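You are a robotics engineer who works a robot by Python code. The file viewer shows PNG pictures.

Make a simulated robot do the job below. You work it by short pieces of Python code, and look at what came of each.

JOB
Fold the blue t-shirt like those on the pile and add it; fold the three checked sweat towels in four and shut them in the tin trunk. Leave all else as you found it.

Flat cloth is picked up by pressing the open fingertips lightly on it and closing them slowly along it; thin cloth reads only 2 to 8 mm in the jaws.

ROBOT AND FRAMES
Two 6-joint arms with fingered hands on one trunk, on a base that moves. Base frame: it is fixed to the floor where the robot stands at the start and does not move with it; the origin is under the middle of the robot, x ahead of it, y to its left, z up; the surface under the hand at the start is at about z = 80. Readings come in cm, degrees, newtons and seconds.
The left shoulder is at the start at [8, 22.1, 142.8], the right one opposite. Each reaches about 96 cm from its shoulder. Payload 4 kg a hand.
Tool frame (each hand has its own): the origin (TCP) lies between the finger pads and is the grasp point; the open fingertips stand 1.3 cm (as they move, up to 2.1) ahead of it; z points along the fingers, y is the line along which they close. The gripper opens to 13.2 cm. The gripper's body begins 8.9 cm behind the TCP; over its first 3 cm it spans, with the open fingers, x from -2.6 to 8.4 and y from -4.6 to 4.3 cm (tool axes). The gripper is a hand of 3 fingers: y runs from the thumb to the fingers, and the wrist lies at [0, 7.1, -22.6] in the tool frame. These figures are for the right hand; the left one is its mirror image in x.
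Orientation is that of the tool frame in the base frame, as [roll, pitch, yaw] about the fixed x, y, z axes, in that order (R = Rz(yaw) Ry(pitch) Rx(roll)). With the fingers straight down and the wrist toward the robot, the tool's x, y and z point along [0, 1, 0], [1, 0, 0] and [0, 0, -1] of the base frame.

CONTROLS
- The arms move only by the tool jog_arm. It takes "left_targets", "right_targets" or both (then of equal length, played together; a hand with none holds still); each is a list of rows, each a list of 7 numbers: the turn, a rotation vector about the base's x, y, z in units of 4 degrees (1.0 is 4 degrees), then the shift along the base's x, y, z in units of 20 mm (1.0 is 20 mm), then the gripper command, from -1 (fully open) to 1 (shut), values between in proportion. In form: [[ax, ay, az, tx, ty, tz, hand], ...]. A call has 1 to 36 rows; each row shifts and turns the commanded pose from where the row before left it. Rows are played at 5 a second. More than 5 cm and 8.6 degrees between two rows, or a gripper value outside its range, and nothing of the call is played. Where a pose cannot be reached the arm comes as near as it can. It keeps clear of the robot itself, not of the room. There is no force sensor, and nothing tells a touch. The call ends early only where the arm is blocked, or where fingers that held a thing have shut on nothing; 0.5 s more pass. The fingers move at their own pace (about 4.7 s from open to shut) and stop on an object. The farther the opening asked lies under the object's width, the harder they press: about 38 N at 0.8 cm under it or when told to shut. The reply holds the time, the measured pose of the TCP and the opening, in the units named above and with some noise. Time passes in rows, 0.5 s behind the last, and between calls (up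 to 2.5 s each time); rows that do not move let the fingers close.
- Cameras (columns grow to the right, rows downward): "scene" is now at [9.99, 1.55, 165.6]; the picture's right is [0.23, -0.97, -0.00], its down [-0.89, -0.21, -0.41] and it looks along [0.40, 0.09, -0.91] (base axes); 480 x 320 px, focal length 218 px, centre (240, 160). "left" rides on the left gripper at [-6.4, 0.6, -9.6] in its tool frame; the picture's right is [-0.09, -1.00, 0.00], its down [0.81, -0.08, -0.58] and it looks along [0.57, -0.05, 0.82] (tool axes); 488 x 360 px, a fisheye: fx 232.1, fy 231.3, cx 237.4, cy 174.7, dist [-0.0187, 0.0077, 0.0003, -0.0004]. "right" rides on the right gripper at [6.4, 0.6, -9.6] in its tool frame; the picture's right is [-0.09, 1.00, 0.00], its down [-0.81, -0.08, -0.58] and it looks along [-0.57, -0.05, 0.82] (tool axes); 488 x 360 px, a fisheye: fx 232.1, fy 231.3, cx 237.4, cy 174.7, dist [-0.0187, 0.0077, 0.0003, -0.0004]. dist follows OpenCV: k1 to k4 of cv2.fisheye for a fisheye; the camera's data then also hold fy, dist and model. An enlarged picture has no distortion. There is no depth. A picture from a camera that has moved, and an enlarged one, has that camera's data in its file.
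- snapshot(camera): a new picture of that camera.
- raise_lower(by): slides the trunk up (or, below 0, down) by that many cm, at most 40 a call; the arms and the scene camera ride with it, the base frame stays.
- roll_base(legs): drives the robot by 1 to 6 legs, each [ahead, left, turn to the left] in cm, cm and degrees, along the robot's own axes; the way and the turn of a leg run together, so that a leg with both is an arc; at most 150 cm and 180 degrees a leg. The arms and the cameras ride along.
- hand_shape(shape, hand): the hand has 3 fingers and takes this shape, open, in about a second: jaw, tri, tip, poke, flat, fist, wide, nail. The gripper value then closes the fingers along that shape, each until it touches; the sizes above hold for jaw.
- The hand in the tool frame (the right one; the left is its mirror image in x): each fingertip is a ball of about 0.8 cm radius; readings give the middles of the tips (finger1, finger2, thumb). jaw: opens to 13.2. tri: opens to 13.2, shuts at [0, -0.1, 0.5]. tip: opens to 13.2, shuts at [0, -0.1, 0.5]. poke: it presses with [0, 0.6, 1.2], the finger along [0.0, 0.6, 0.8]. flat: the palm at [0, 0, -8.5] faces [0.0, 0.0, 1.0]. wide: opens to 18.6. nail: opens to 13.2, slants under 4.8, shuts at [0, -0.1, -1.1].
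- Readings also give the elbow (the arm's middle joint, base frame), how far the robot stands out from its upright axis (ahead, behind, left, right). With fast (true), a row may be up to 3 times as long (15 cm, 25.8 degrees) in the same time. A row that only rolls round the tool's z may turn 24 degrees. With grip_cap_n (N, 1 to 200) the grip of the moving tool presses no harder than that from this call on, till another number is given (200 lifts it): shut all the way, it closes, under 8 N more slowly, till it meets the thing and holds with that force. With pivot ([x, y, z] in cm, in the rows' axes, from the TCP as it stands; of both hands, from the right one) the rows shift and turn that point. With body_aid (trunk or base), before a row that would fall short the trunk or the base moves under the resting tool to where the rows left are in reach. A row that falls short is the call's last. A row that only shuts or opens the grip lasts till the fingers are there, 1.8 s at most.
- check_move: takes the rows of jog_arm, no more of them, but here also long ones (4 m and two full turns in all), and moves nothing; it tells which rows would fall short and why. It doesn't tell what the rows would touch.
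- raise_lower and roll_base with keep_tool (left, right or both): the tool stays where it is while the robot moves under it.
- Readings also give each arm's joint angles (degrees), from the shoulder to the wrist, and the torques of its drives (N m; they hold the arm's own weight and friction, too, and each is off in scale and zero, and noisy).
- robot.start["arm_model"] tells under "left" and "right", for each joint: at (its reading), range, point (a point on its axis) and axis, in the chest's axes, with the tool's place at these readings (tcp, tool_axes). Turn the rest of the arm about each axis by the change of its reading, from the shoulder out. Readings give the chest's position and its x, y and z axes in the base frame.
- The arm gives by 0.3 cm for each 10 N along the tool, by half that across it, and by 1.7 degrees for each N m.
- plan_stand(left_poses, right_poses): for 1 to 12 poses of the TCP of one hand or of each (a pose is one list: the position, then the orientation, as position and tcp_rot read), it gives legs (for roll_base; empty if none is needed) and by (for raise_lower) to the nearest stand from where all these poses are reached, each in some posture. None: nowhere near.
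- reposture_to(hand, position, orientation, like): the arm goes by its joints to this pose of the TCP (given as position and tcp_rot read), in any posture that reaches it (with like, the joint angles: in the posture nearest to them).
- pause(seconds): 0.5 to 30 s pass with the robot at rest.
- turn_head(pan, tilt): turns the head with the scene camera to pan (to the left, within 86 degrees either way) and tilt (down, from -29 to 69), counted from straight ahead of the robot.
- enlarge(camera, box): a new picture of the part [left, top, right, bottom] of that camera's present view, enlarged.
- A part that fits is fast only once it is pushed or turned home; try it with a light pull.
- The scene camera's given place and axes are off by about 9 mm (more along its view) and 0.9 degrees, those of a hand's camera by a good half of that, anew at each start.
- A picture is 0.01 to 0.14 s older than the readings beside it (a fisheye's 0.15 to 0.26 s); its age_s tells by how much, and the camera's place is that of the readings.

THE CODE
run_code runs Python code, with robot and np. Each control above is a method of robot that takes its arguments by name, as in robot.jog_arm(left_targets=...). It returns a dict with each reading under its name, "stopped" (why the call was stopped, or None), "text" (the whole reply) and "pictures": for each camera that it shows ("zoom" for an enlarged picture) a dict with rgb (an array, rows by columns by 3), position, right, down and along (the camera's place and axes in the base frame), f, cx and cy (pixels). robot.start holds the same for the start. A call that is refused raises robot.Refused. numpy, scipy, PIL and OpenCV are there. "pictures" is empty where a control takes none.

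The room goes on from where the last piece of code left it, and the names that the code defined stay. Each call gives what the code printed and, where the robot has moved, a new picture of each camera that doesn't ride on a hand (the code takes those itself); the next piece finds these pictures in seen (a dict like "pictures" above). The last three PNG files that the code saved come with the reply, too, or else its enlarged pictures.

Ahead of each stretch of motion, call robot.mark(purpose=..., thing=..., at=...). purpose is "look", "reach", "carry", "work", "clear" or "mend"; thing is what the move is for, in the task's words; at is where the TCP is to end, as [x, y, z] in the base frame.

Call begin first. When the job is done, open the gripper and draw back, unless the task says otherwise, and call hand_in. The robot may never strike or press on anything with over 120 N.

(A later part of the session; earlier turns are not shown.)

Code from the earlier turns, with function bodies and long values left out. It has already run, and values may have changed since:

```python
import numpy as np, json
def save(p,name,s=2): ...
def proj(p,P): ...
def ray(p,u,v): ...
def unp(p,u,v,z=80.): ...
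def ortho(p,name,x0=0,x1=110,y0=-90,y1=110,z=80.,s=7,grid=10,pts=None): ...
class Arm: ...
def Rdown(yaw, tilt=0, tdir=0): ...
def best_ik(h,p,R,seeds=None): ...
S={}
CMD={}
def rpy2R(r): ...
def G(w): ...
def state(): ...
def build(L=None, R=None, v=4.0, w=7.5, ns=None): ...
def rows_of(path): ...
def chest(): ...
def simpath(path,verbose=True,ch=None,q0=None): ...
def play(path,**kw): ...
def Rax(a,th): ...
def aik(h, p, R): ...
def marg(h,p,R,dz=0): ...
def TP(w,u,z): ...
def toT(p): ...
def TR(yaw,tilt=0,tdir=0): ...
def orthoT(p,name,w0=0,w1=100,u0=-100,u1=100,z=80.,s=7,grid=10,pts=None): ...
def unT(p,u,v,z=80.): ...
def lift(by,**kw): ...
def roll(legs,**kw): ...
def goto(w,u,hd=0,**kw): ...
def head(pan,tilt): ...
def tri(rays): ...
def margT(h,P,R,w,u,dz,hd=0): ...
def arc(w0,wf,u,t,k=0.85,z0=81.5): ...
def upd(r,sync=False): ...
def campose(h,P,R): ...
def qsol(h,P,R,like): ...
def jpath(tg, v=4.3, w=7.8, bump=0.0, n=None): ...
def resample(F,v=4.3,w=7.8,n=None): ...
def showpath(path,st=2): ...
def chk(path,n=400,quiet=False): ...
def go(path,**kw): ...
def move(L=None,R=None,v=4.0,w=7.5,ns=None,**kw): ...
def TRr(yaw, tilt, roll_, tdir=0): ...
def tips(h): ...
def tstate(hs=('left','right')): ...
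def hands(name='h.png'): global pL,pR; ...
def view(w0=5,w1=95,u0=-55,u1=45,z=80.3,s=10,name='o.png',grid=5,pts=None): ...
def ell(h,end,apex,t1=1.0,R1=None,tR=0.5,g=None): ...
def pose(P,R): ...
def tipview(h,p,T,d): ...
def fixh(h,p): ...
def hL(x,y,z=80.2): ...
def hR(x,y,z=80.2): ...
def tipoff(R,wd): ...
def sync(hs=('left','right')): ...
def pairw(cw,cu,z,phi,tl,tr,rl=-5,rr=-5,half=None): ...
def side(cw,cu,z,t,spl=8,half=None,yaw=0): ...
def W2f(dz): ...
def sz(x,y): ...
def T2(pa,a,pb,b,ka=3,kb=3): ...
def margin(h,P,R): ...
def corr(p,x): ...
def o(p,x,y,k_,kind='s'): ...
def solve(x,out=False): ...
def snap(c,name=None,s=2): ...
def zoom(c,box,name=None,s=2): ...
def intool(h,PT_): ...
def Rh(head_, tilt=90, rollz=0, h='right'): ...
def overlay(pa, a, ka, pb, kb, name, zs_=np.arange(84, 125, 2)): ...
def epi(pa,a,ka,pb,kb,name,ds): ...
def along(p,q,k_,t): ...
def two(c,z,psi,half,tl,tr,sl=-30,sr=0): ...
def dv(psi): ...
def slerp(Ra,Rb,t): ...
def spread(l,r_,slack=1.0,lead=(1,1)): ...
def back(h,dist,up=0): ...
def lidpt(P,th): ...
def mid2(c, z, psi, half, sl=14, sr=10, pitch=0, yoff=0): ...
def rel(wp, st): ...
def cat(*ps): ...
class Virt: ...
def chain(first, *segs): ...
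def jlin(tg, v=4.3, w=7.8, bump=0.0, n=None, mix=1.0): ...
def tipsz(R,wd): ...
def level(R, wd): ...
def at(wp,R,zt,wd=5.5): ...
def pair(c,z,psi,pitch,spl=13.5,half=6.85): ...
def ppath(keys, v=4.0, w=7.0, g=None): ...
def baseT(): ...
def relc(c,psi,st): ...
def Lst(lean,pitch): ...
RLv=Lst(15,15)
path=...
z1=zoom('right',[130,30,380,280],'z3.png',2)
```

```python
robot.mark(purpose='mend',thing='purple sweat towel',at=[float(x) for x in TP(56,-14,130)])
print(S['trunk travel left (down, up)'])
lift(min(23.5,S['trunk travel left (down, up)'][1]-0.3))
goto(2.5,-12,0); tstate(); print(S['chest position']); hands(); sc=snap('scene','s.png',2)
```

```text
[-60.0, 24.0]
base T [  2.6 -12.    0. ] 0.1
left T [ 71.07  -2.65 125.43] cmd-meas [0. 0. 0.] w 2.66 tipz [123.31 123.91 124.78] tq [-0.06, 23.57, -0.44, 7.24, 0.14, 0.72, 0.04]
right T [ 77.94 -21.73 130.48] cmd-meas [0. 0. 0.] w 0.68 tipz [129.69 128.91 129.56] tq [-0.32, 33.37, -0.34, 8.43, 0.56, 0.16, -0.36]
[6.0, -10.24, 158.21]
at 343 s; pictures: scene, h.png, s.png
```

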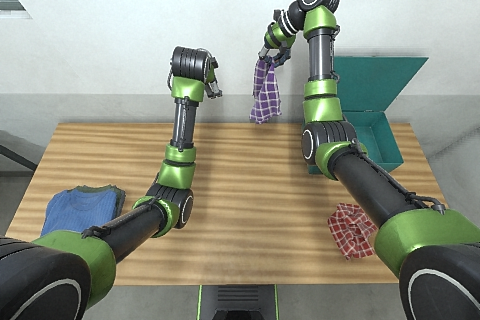

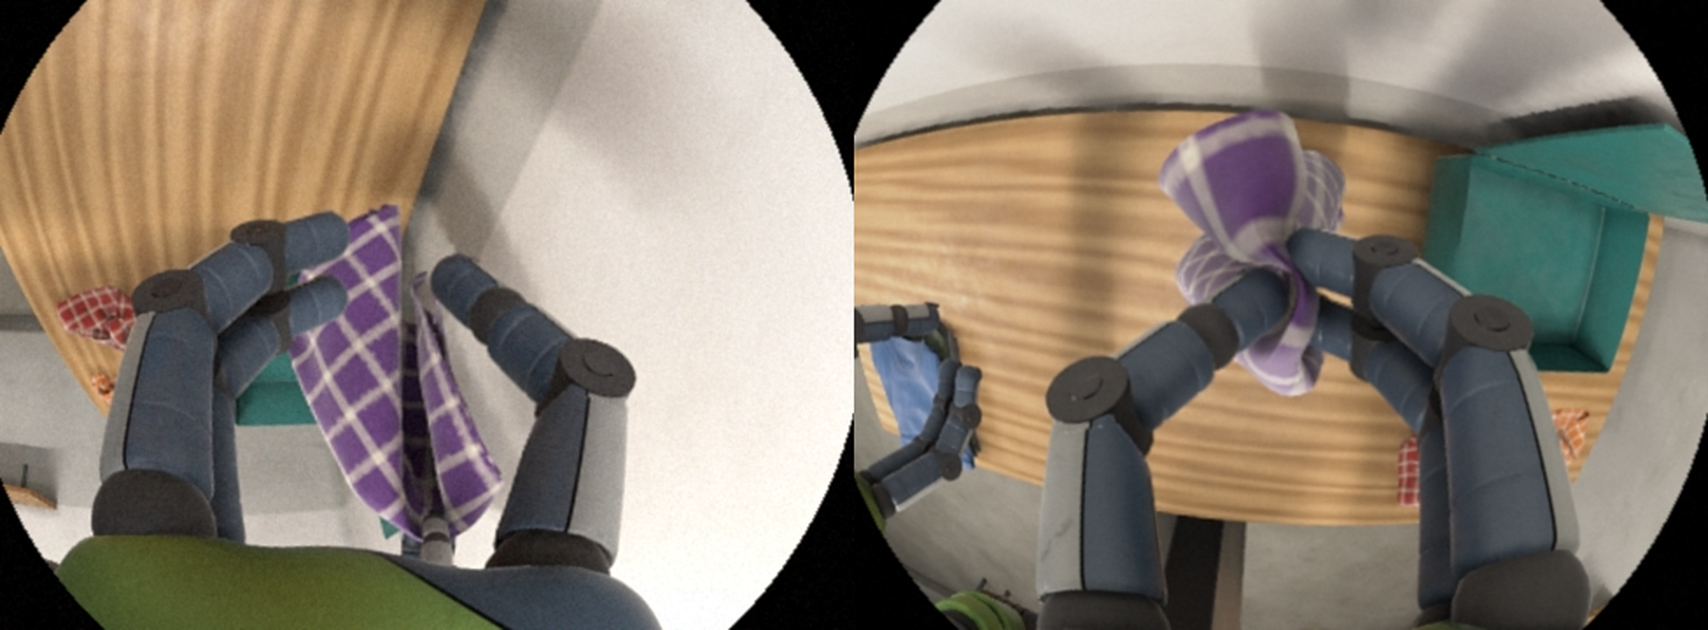

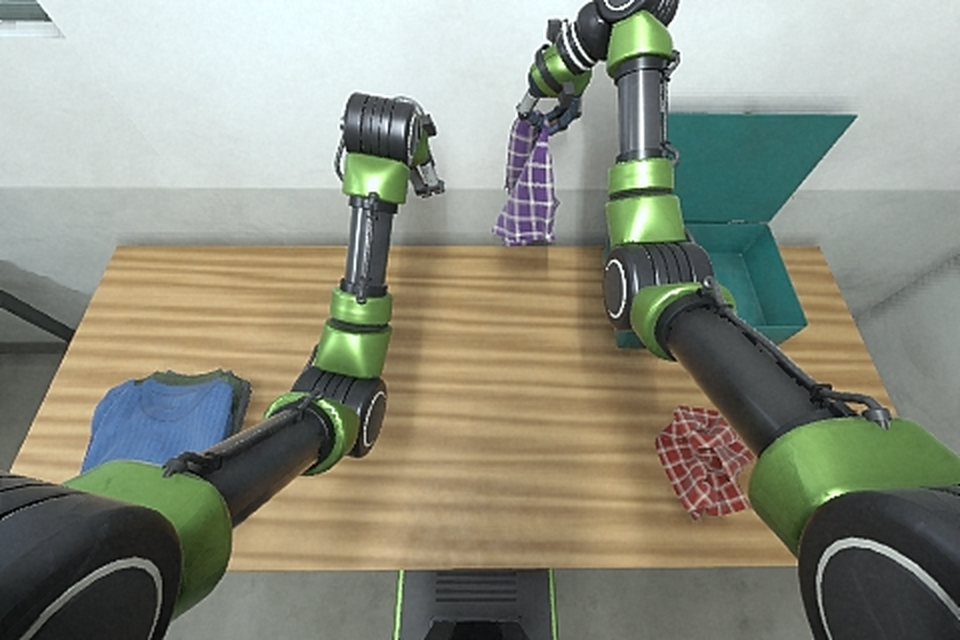

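```python
z2=zoom('left',[130,100,340,320],'z2.png',2)
zz=zoom('scene',[220,45,310,135],'z.png',3)
z1=zoom('right',[130,30,380,280],'z3.png',2)
```

```text
at 347 s; pictures: z2.png, z.png, z3.png
```

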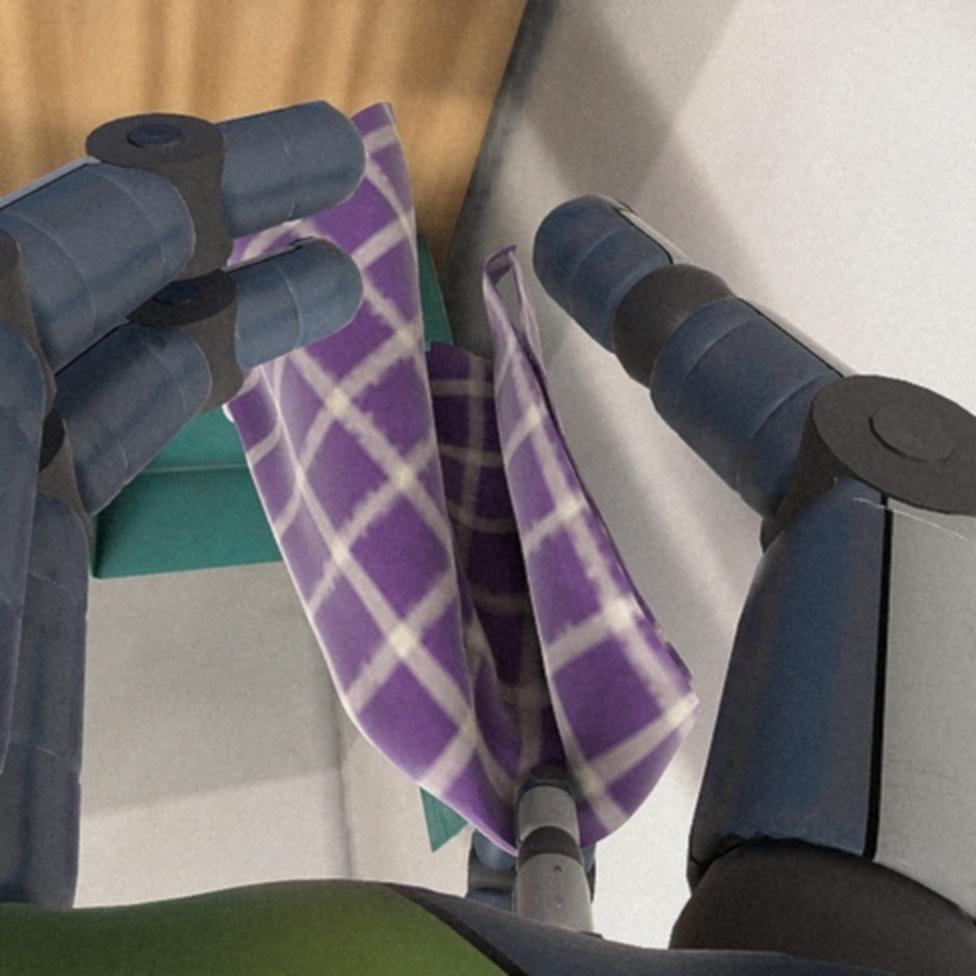

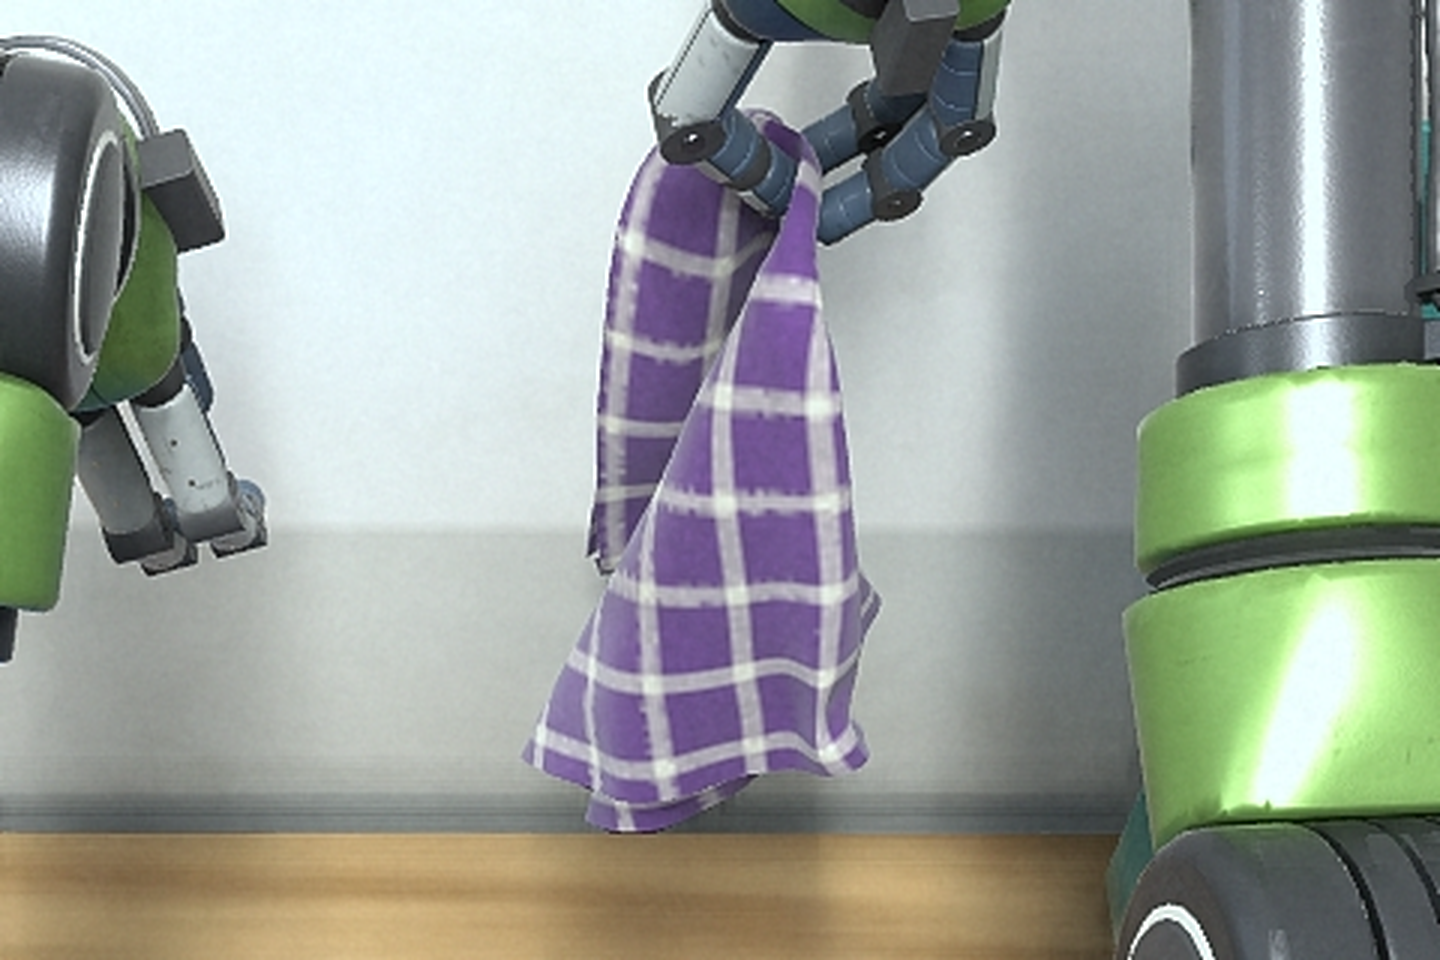

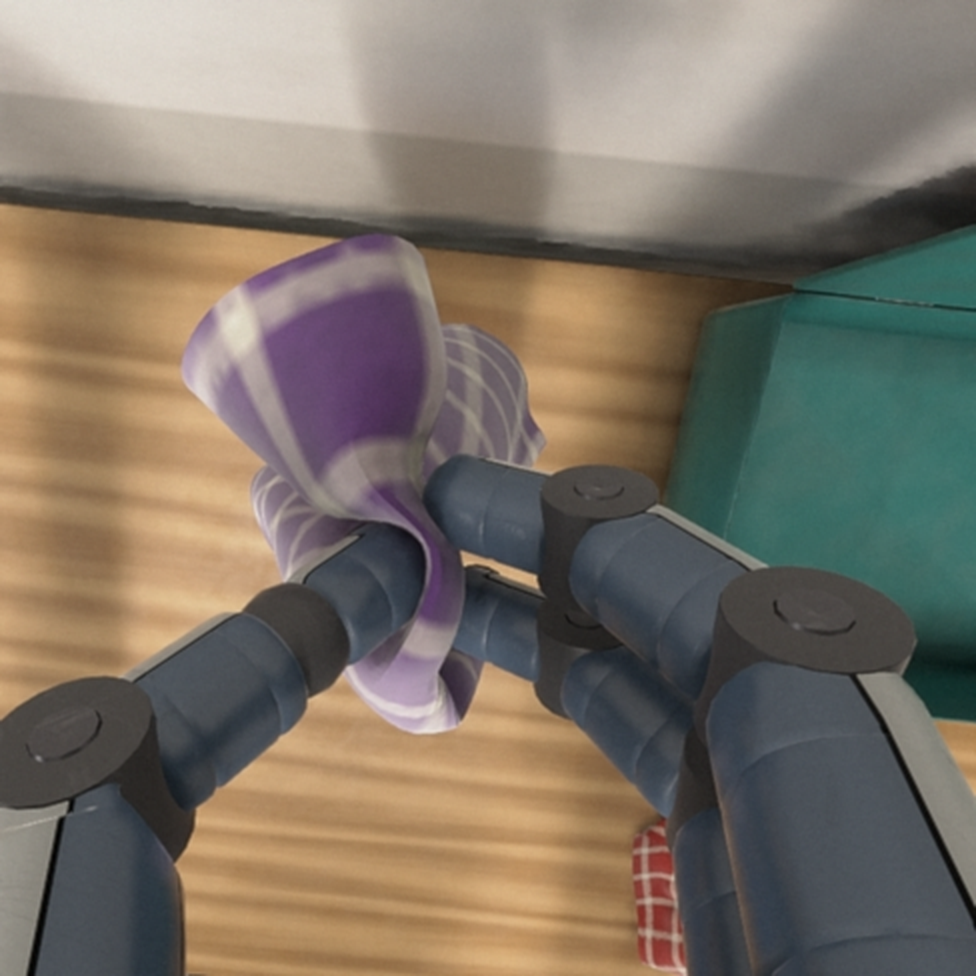

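```python
zL=zoom('left',[215,135,275,215],'z2.png',2)
zS=zoom('scene',[240,80,270,110],'z.png',3)
print('C1',T2(zz,(592,553),z2,(515,248),3,2),T2(zz,(603,572),z2,(487,270),3,2))
print('hem left',T2(zz,(523,760),z2,(388,104),3,2))
for q in [(880,600),(868,765),(600,828)]: print([along(zz,q,3,t) for t in (82,86,90,94)])
```

```text
C1 (array([ 80.2, -16.8, 111.7]), 0.06) (array([ 78.8, -17.2, 112.4]), 0.24)
hem left (array([ 75.2, -14.5, 105.5]), 0.34)
[array([ 69. , -25.6, 121.2]), array([ 71.6, -26.3, 118.3]), array([ 74.3, -27. , 115.5]), array([ 77. , -27.7, 112.6])]
[array([ 64.9, -25.5, 117.6]), array([ 67.4, -26.2, 114.6]), array([ 69.9, -26.9, 111.5]), array([ 72.4, -27.6, 108.5])]
[array([ 63.8, -16.5, 115.4]), array([ 66.3, -16.8, 112.2]), array([ 68.7, -17. , 109.1]), array([ 71.1, -17.3, 105.9])]
at 348 s; pictures: z2.png, z.png
```

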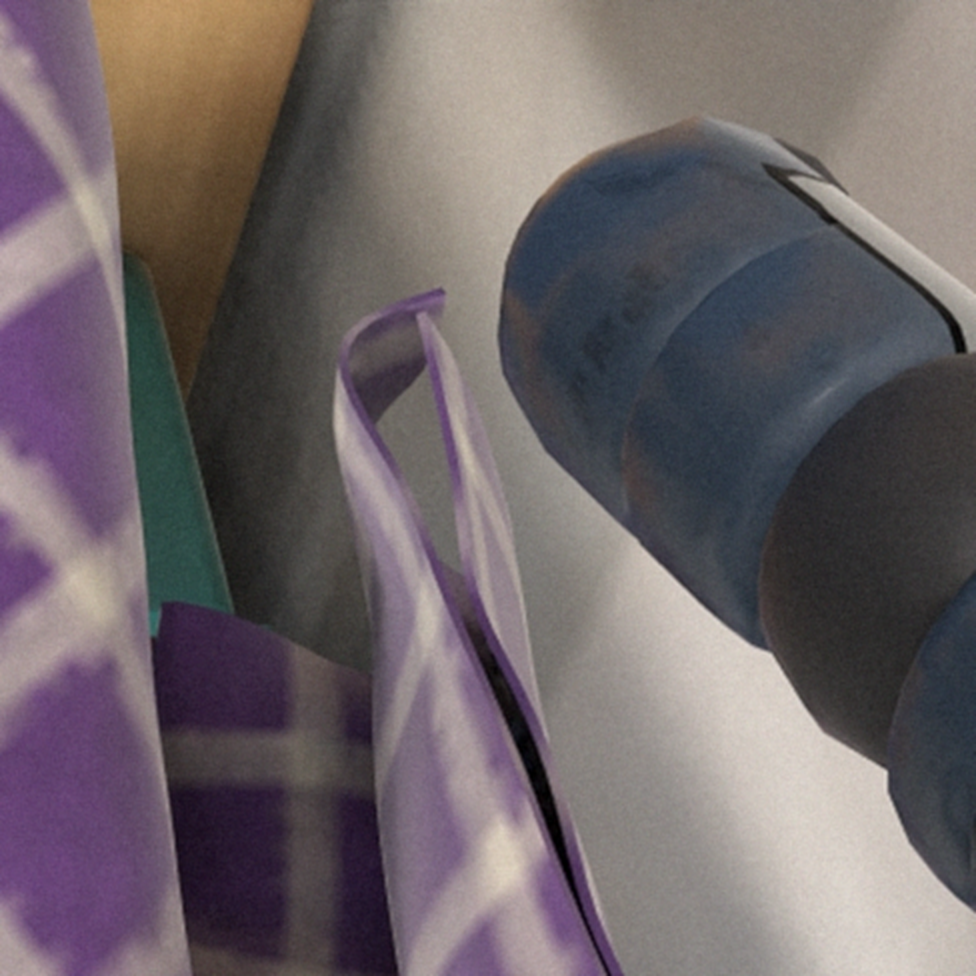

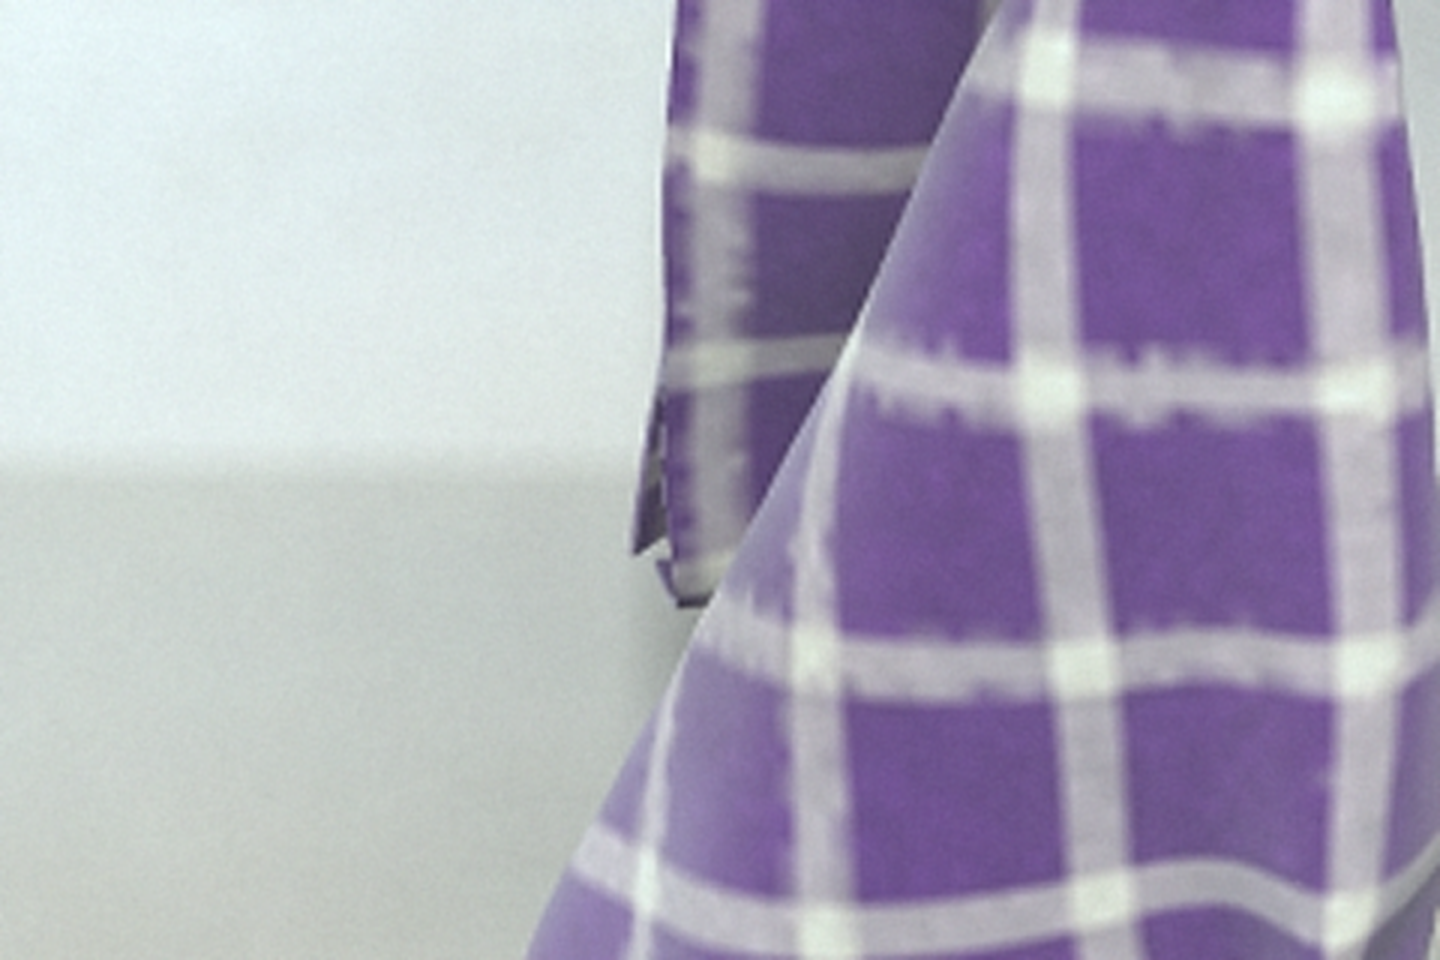

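```python
for P in [(60,-16,132),(62,-18,134),(58,-14,134),(64,-20,136)]:
    print(P,[(hd,t_,margin('right',TP(*P),Rh(hd,t_))) for hd in (0,20,40) for t_ in (35,50,65)])
for P in [(48,-2,106),(60,-16,102),(62,-18,104)]:
    print(P,[(hd,t_,margin('left',TP(*P),Rh(hd,t_,0,'left'))) for hd in (0,-25,-45,-65) for t_ in (70,85)])
```

```text
(60, -16, 132) [(0, 35, 14), (0, 50, 14), (0, 65, 13), (20, 35, 6), (20, 50, 18), (20, 65, 16), (40, 35, -5), (40, 50, 6), (40, 65, 17)]
(62, -18, 134) [(0, 35, 11), (0, 50, 16), (0, 65, 13), (20, 35, 3), (20, 50, 16), (20, 65, 18), (40, 35, -6), (40, 50, 4), (40, 65, 14)]
(58, -14, 134) [(0, 35, 11), (0, 50, 11), (0, 65, 9), (20, 35, 4), (20, 50, 14), (20, 65, 12), (40, 35, -5), (40, 50, 6), (40, 65, 18)]
(64, -20, 136) [(0, 35, 9), (0, 50, 17), (0, 65, 15), (20, 35, 2), (20, 50, 13), (20, 65, 20), (40, 35, -8), (40, 50, 2), (40, 65, 12)]
(48, -2, 106) [(0, 70, 36), (0, 85, 37), (-25, 70, 41), (-25, 85, 41), (-45, 70, 15), (-45, 85, 14), (-65, 70, -4), (-65, 85, -5)]
(60, -16, 102) [(0, 70, 63), (0, 85, -2), (-25, 70, 64), (-25, 85, 53), (-45, 70, 40), (-45, 85, 38), (-65, 70, 19), (-65, 85, 14)]
(62, -18, 104) [(0, 70, 66), (0, 85, -2), (-25, 70, 66), (-25, 85, 54), (-45, 70, 42), (-45, 85, 41), (-65, 70, 20), (-65, 85, 14)]
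at 348 s; pictures: none, as the robot has not moved
```

```python
path=jlin({'left':(TP(49,-1,107),Rh(-35,76,0,'left'),G(3.0)),'right':(TP(62,-18,135),Rh(20,50),1.0)},mix=0.5)
showpath(path); ok,_=simpath(path); chk(path)
for x in path['left'][::3]: print(toT(x[0]).round(),toT(x[1][:,2]).round(2),'wrist',toT(x[0]+x[1]@[0,7.1,-22.6]).round())
```

```text
left [[69, -3, 123], [67, -4, 122], [66, -5, 120], [64, -5, 119], [63, -5, 118], [61, -5, 117], [60, -5, 116], [59, -4, 116], [58, -4, 115], [57, -3, 114], [55, -3, 112], [54, -2, 111], [53, -2, 110], [51, -1, 108], [49, -1, 107]]
right [[77, -21, 131], [76, -21, 131], [75, -21, 131], [74, -21, 131], [73, -20, 131], [72, -20, 132], [71, -20, 132], [70, -20, 132], [69, -19, 133], [68, -19, 133], [67, -19, 133], [66, -19, 134], [65, -18, 134], [63, -18, 135], [62, -18, 135]]
left rows 30 maxerr 0.00 bad [] qmin [ -10.  -18.    0.   99.   -4.  -90. -150.] qmax [ 15.  24.   0. 104.  79. -75.   0.] end [ 15. -18.   0.  99.  79. -90.   0.] step 5
right rows 30 maxerr 0.01 bad [] qmin [  -5.   18.    0.   75.   43. -106.   87.] qmax [  -4.   48.    0.  127.   52. -100.   94.] end [  -5.   18.    0.  127.   52. -100.   87.] step 2
every row is in reach
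[ 70.  -3. 124.] [ 0.25 -0.3  -0.92] wrist [ 58.   2. 144.]
[ 67.  -4. 122.] [ 0.16 -0.56 -0.81] wrist [ 57.   6. 141.]
[ 65.  -5. 120.] [ 0.13 -0.76 -0.64] wrist [ 56.   9. 137.]
[ 63.  -5. 118.] [ 0.17 -0.88 -0.44] wrist [ 55.  12. 133.]
[ 61.  -5. 117.] [ 0.26 -0.93 -0.25] wrist [ 53.  14. 129.]
[ 59.  -4. 116.] [ 0.39 -0.91 -0.1 ] wrist [ 50.  15. 125.]
[ 57.  -4. 114.] [ 0.54 -0.84 -0.02] wrist [ 47.  16. 122.]
[ 55.  -3. 112.] [ 0.66 -0.75 -0.02] wrist [ 43.  17. 119.]
[ 53.  -2. 110.] [ 0.76 -0.65 -0.07] wrist [ 40.  17. 116.]
[ 51.  -1. 108.] [ 0.8  -0.58 -0.17] wrist [ 37.  17. 114.]
at 348 s; pictures: scene
```

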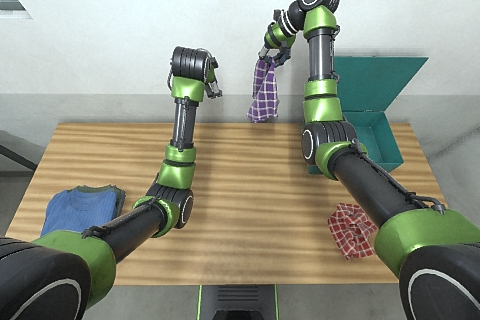

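```python
robot.mark(purpose='reach',thing='corner of the purple sweat towel',at=[float(x) for x in TP(60,-16,104)])
go(path); tstate(); hands(); sc=snap('scene')
c_=proj(sc,np.array([TP(62,-18,118)]))[0]
zz=zoom('scene',[c_[0]-55,c_[1]-55,c_[0]+55,c_[1]+55],'z.png',3)
```

```text
left T [ 49.01  -1.19 106.99] cmd-meas [-0.01  0.19  0.01] w 2.96 tipz [107.23 104.93 106.07] tq [-0.43, 4.3, -0.05, 7.29, 1.24, -0.24, -0.25]
right T [ 62.01 -18.24 134.97] cmd-meas [-0.01  0.24  0.03] w 0.65 tipz [134.84 132.96 134.12] tq [-0.7, 20.57, 0.08, 7.33, 0.45, 0.46, -0.17]
at 356 s; pictures: scene, h.png, z.png
```

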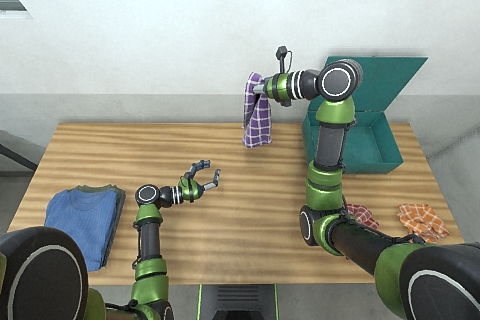

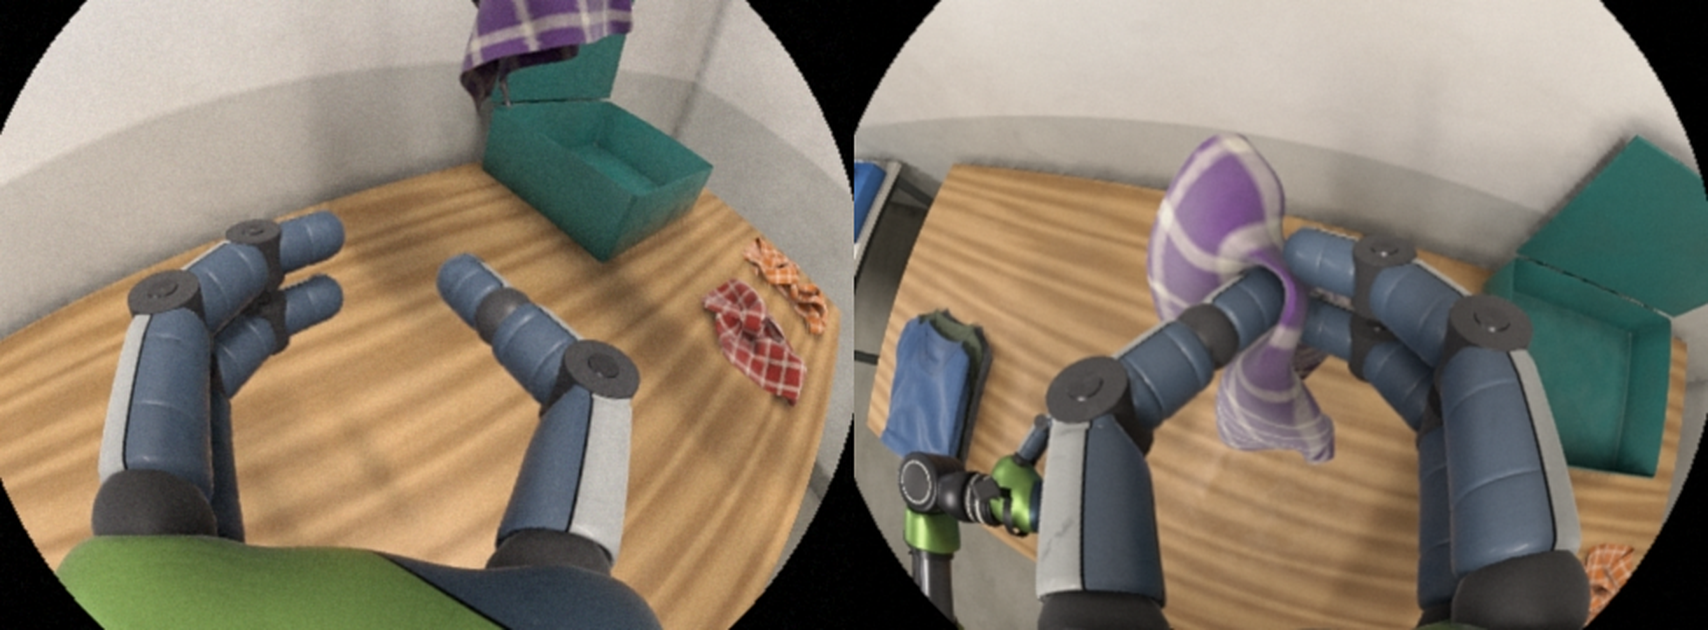

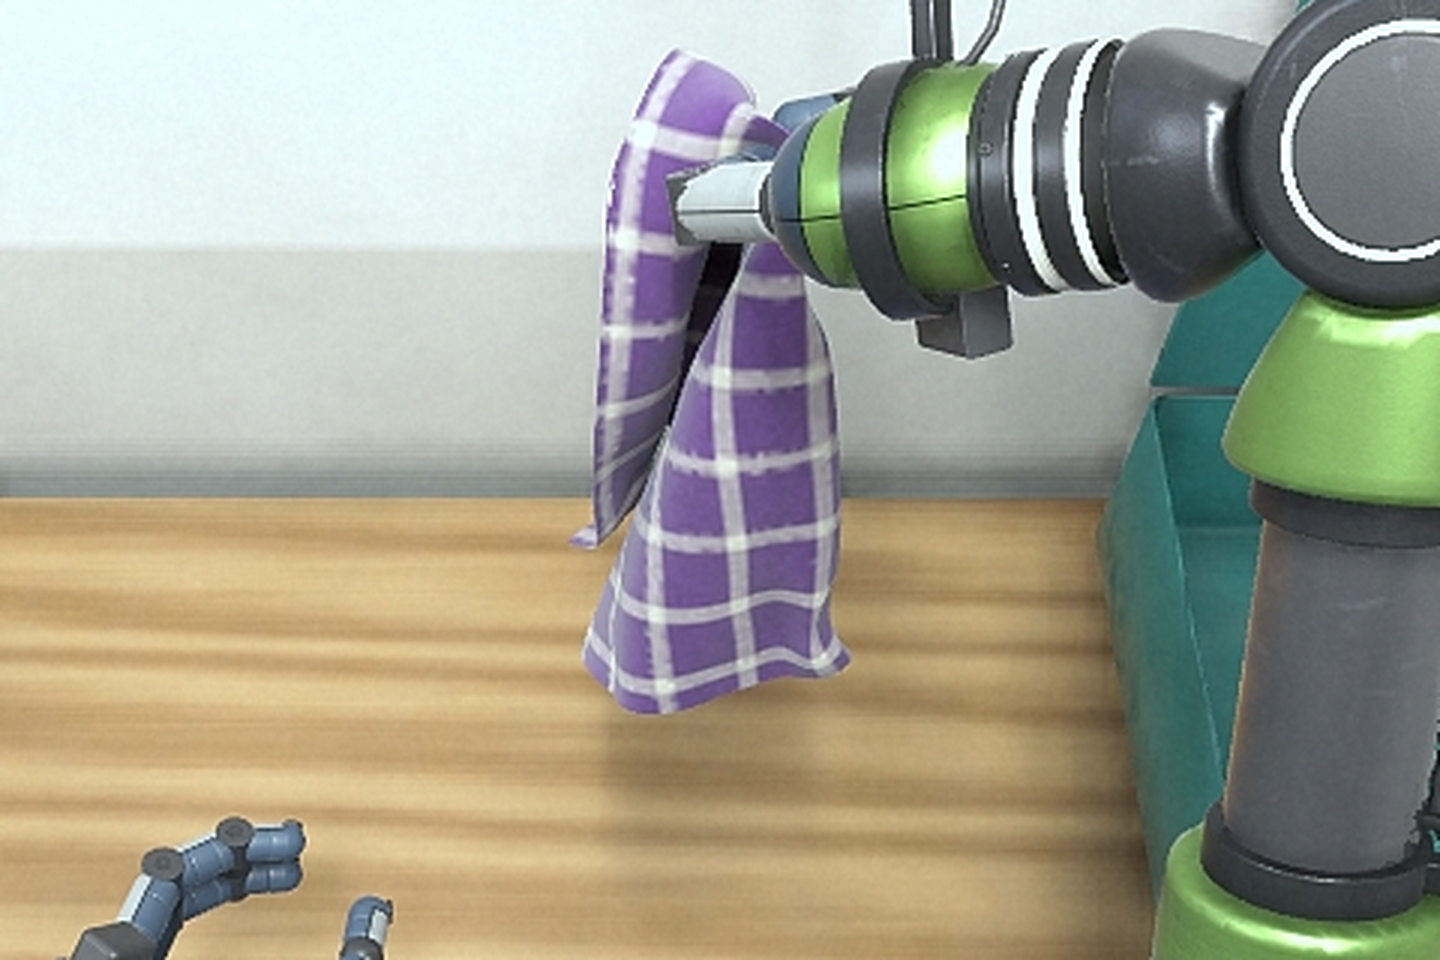

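```python
zL=zoom('left',[250,0,370,100],'z2.png',2)
zL2=zoom('left',[255,30,310,85],'z3.png',2)
print([along(zL,(150,600),2,t) for t in (25,30,35)])
```

```text
[array([ 58.7, -13.1, 109.5]), array([ 62.1, -16.5, 108.2]), array([ 65.6, -19.9, 106.9])]
at 356 s; pictures: z2.png, z3.png
```

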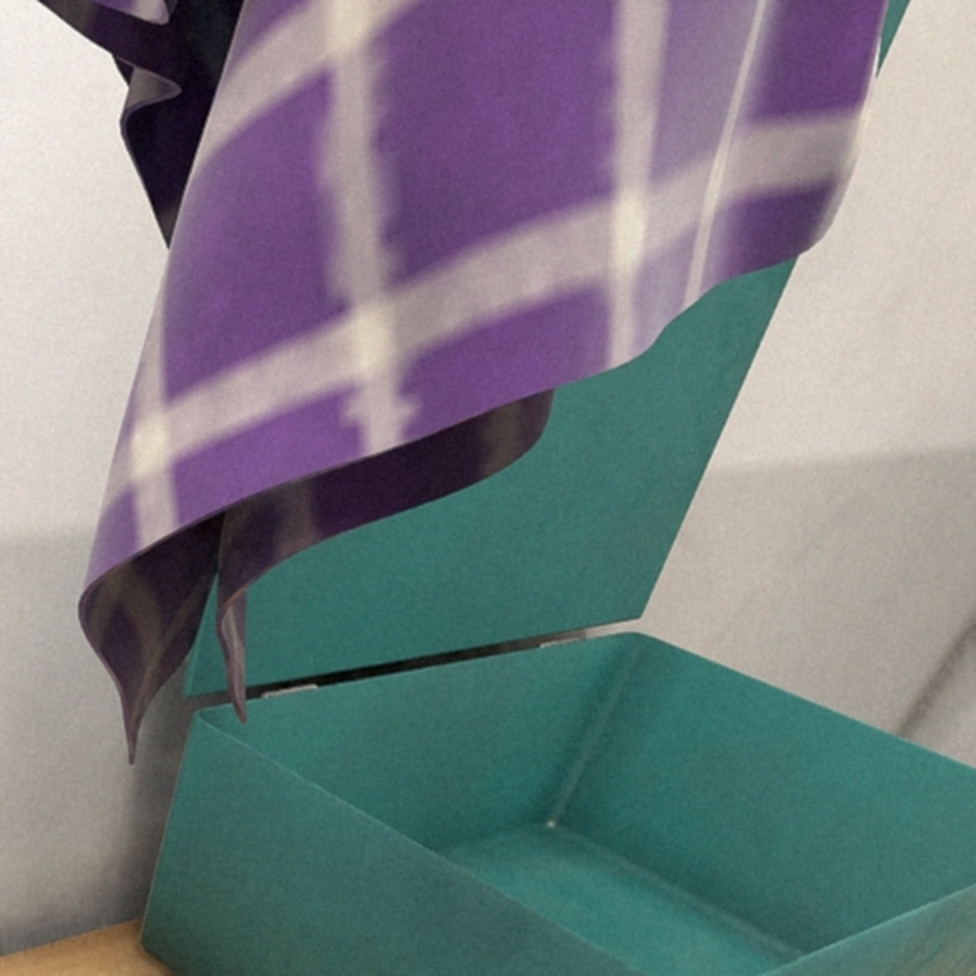

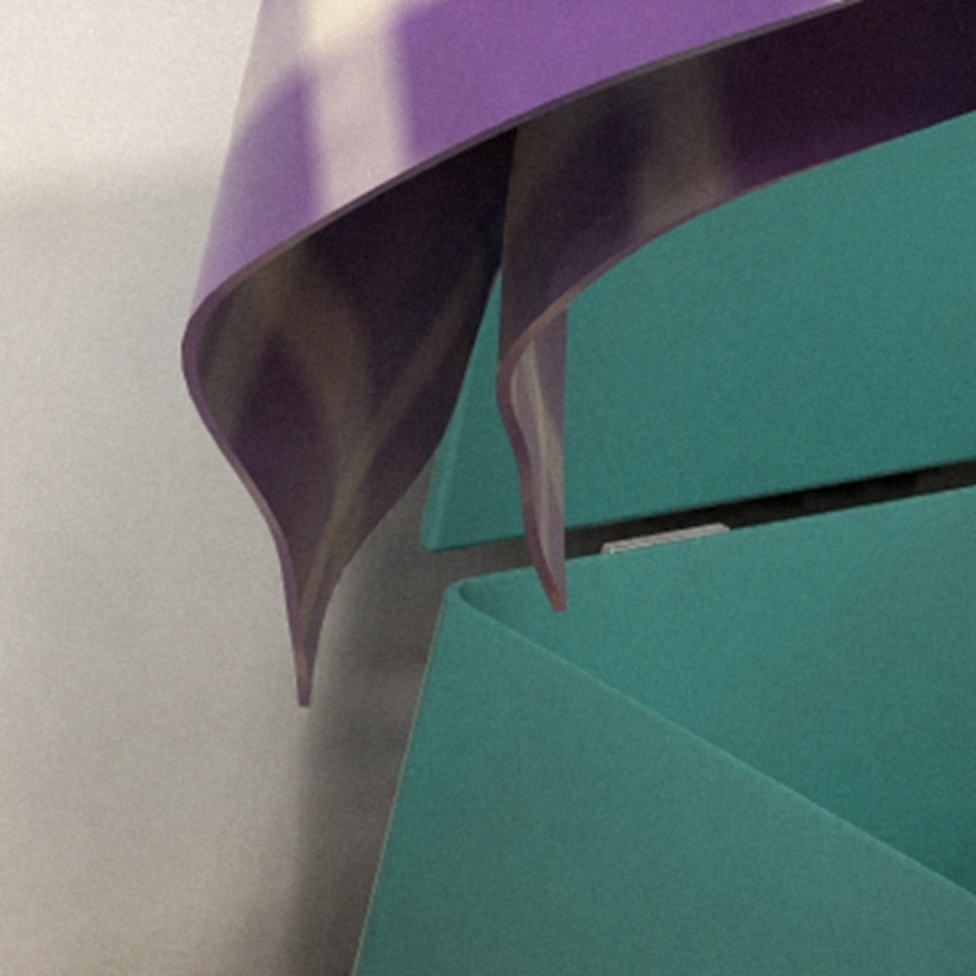

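```python
vA=zL2
print(toT(vA['position']).round(1))
for q in [(303,706),(562,610),(185,340),(500,385)]:
    print(q,[along(vA,q,2,t).tolist() for t in (26,29,32,35)])
print('near lobe bottom',T2(zz,(662,688),zL,(372,335),3,2),T2(zz,(612,668),zL,(150,440),3,2), T2(zz,(745,665),zL,(628,225),3,2))
print(toT(np.array(S['right_position'])))
```

```text
[ 41.4   3.7 116.2]
(303, 706) [[58.6, -13.4, 106.8], [60.6, -15.4, 105.7], [62.6, -17.4, 104.6], [64.5, -19.3, 103.6]]
(562, 610) [[57.5, -14.9, 107.8], [59.3, -17.1, 106.8], [61.2, -19.2, 105.8], [63.0, -21.4, 104.8]]
(185, 340) [[60.1, -12.9, 109.0], [62.3, -14.8, 108.2], [64.5, -16.7, 107.4], [66.6, -18.6, 106.6]]
(500, 385) [[58.4, -14.6, 109.1], [60.4, -16.8, 108.3], [62.3, -18.9, 107.5], [64.3, -21.0, 106.6]]
near lobe bottom (array([ 56.3, -15.2, 113. ]), 0.78) (array([ 58.3, -13.1, 111.4]), 0.8) (array([ 55.9, -18.8, 114.6]), 0.2)
[ 62.00803237 -18.23578683 134.97      ]
at 356 s; pictures: none, as the robot has not moved
```

```python
for dzr in (0,5,8,12):
  for dw in (0,-3):
    P=np.array([62+dw,-18,135+dzr]); K=np.array([63.5+dw,-18.3,106+dzr])
    print(dzr,dw,'R',[margin('right',TP(*P),Rh(20,t_)) for t_ in (50,56,62)],'L',[(t_,margin('left',TP(*K),Rh(-45,t_,0,'left')),margin('left',TP(*(K+[-5,5,-2.5])),Rh(-45,t_,0,'left'))) for t_ in (100,110,120,130)])
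```

```text
0 0 R [15, 19, 18] L [(100, 19, 28), (110, -99, -99), (120, -99, -99), (130, -99, -99)]
0 -3 R [14, 13, 13] L [(100, 31, 28), (110, -99, 8), (120, -99, -99), (130, -99, -99)]
5 0 R [10, 16, 15] L [(100, 36, 30), (110, 23, 24), (120, -99, -99), (130, -99, -99)]
5 -3 R [9, 11, 10] L [(100, 37, 31), (110, 31, 25), (120, -99, 15), (130, -99, -99)]
8 0 R [7, 13, 14] L [(100, 37, 31), (110, 32, 26), (120, 9, 18), (130, -99, -99)]
8 -3 R [6, 11, 9] L [(100, 38, 32), (110, 33, 27), (120, 24, 19), (130, -99, -99)]
12 0 R [4, 9, 14] L [(100, 39, 32), (110, 35, 29), (120, 27, 22), (130, -99, 13)]
12 -3 R [2, 7, 8] L [(100, 40, 33), (110, 36, 29), (120, 29, 23), (130, 19, 15)]
at 356 s; pictures: none, as the robot has not moved
```

```python
RLg=Rh(-45,114,0,'left')
path=build([(TP(58.8,-13.6,110.6),RLg,G(2.6))],[(CMD['right'][0]+[0,0,8],None,None)],v=2.5,w=5,ns=[10])
simpath(path)
if go(path):
    tstate(); hands(); sc=snap('scene')
    c_=proj(sc,np.array([TP(62,-18,122)]))[0]
    zz=zoom('scene',[c_[0]-55,c_[1]-55,c_[0]+55,c_[1]+55],'z.png',3)
    vB=zoom('left',[170,30,310,170],'z2.png',2)
```

```text
left rows 10 maxerr 0.01 bad [] qmin [ -7. -16.   0.  46.  83. -92. -48.] qmax [ 13.  13.   0.  95. 110. -86.  -3.] end [ -7.  13.   0.  46. 110. -92. -48.] step 9
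right rows 10 maxerr 0.01 bad [] qmin [  -5.   19.    0.  127.   52. -108.   88.] qmax [  -5.   29.    0.  129.   54. -101.   98.] end [  -5.   29.    0.  129.   54. -108.   98.] step 1
left T [ 58.85 -13.81 110.63] cmd-meas [-0.05  0.21 -0.03] w 2.62 tipz [111.12 108.99 109.96] tq [-0.37, 16.65, -1.3, 5.41, 0.97, -0.54, -0.23]
right T [ 61.96 -18.23 142.99] cmd-meas [0.04 0.23 0.01] w 0.65 tipz [142.86 140.98 142.14] tq [-0.03, 23.01, 0.0, 5.79, 0.39, 0.4, -0.38]
at 361 s; pictures: scene, h.png, z.png, z2.png
```

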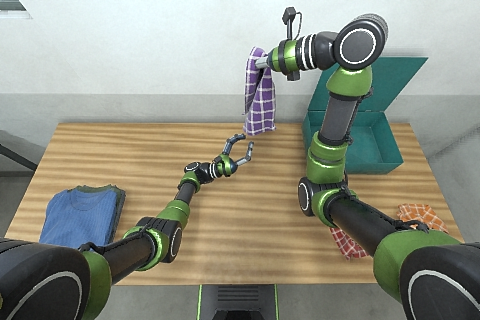

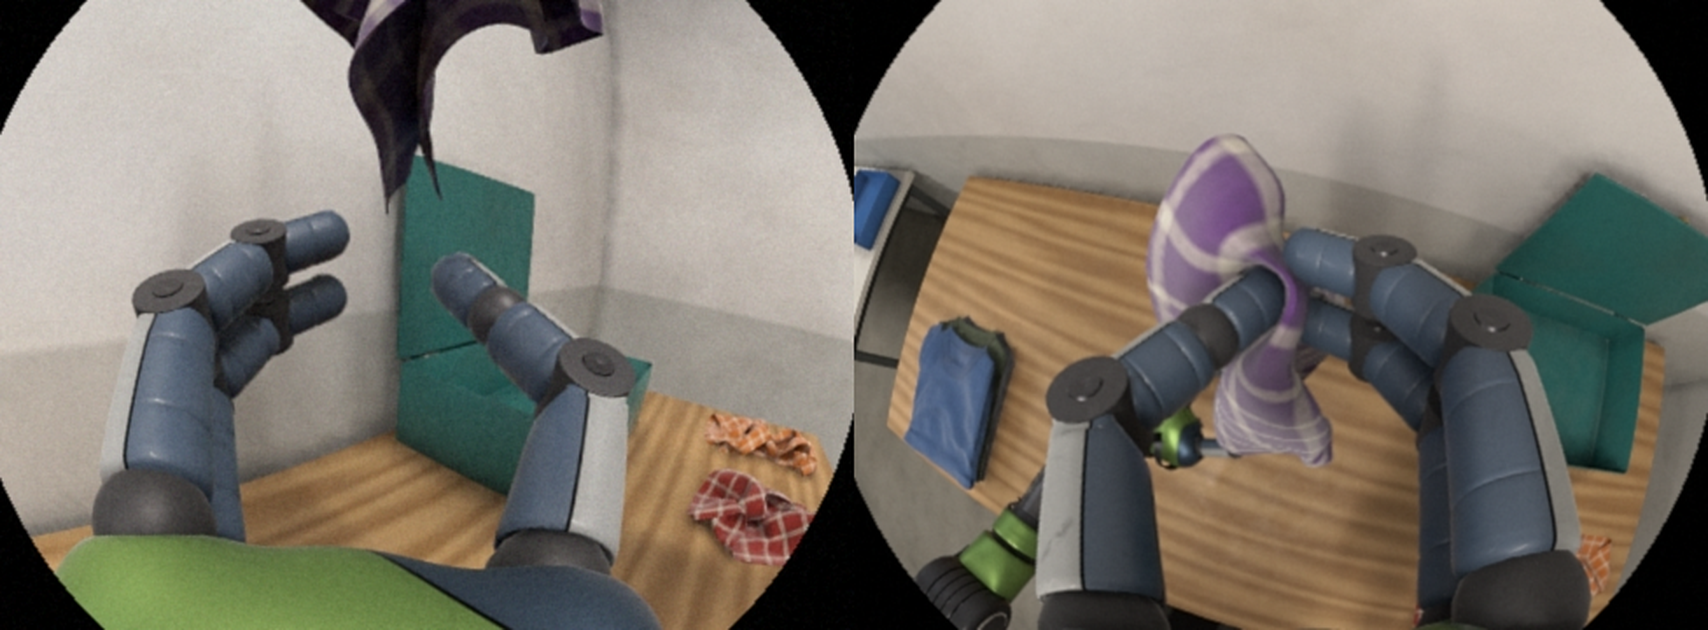

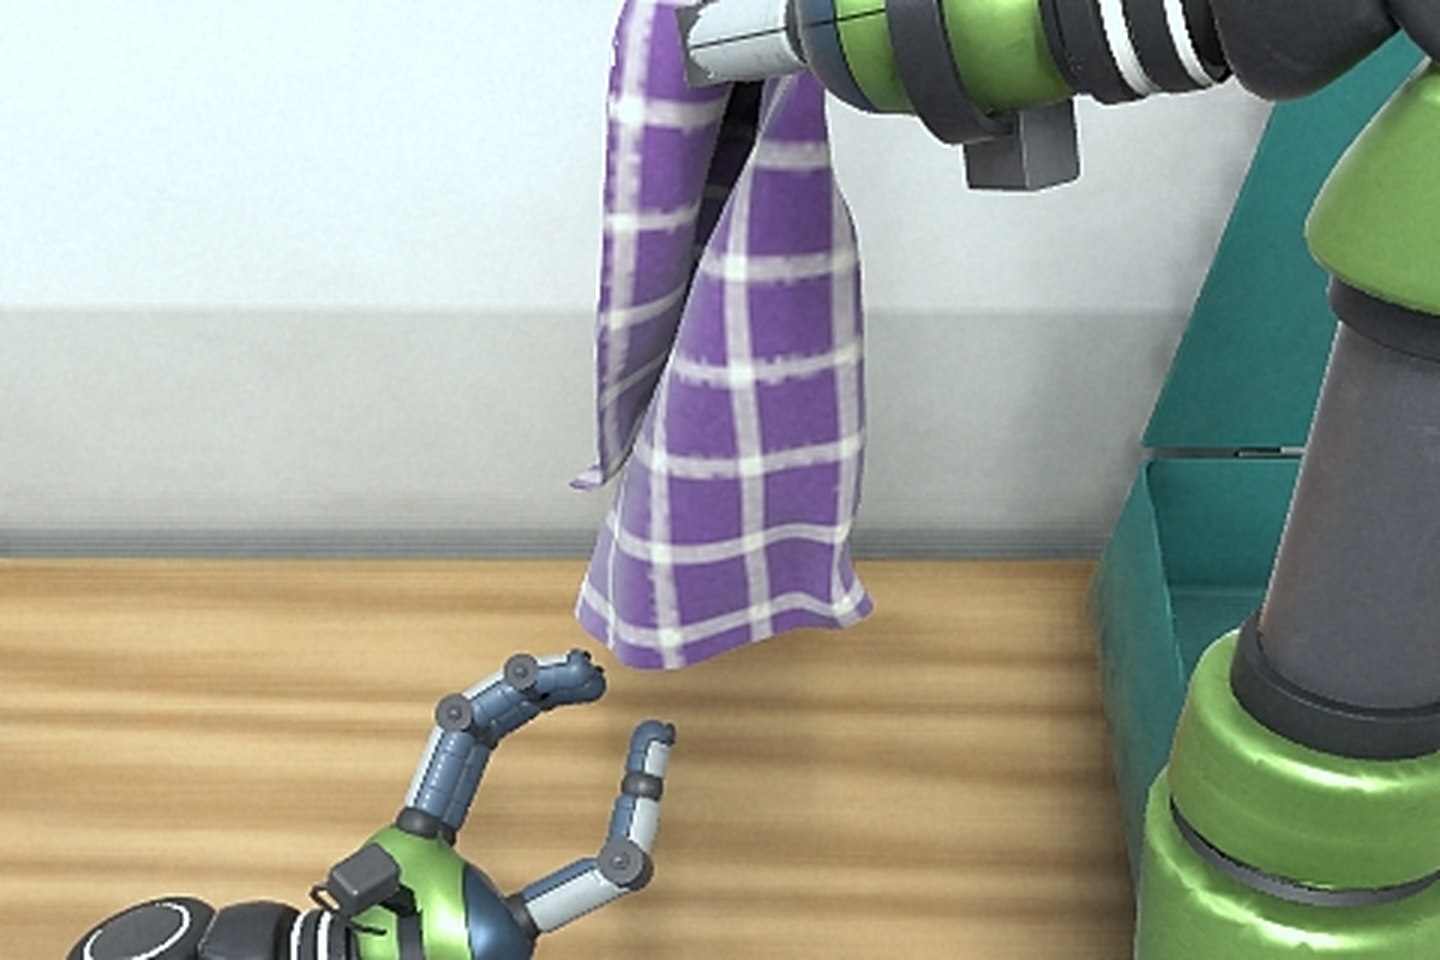

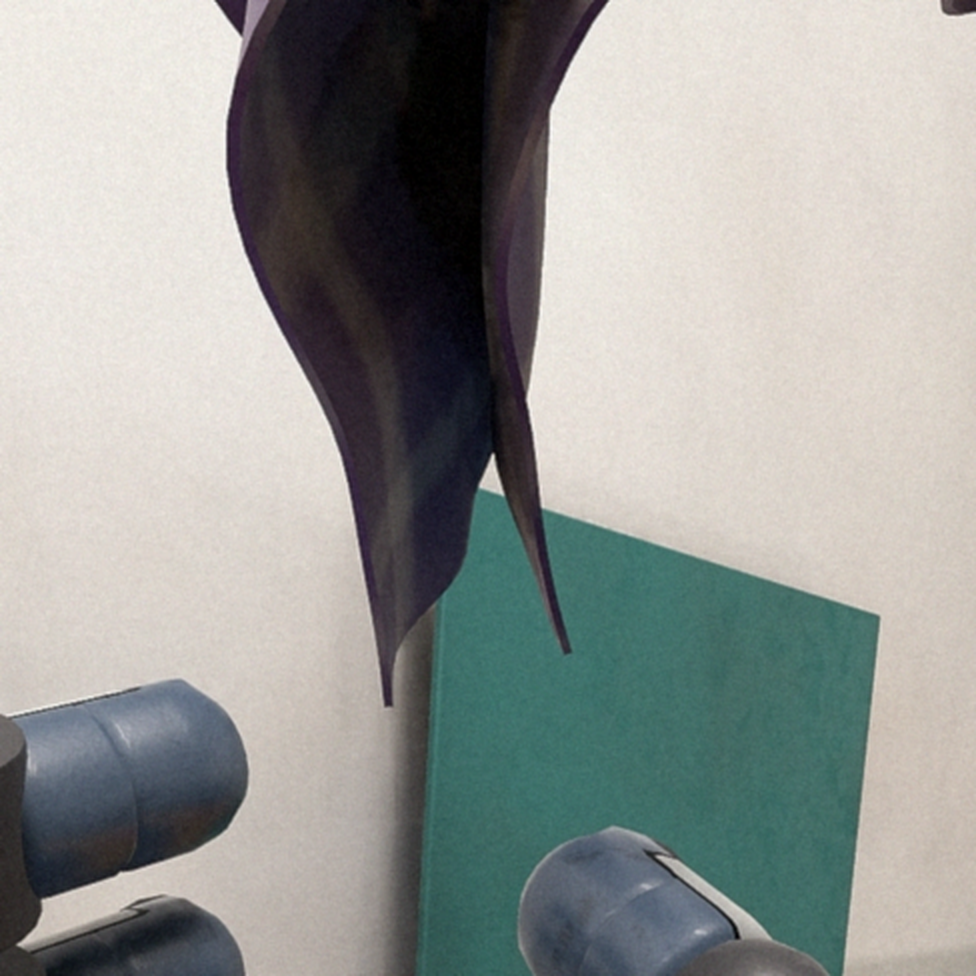

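```python
vA2=dict(vA); vA2['position']=np.array(vA['position'])+np.array([0,0,8.02])+TP(-0.05,0,0)
for nm,a,b in [('outer',(303,706),(388,706)),('inner',(562,610),(568,653)),('outer bulge',(185,340),(228,150))]:
    X,e=T2(vA2,a,vB,b,2,2); print(nm,X,e,'tool',(CMD['left'][1].T@(TP(*X)-np.array(S['left_position']))).round(1))
```

```text
outer [ 62.4 -17.3 112.7] 0.01 tool [0.1 0.  5.4]
inner [ 61.4 -19.6 113.7] 0.04 tool [-0.4 -2.3  6.6]
outer bulge [ 59.9 -12.6 117.1] 0.05 tool [-6.   1.6  2.5]
at 361 s; pictures: none, as the robot has not moved
```

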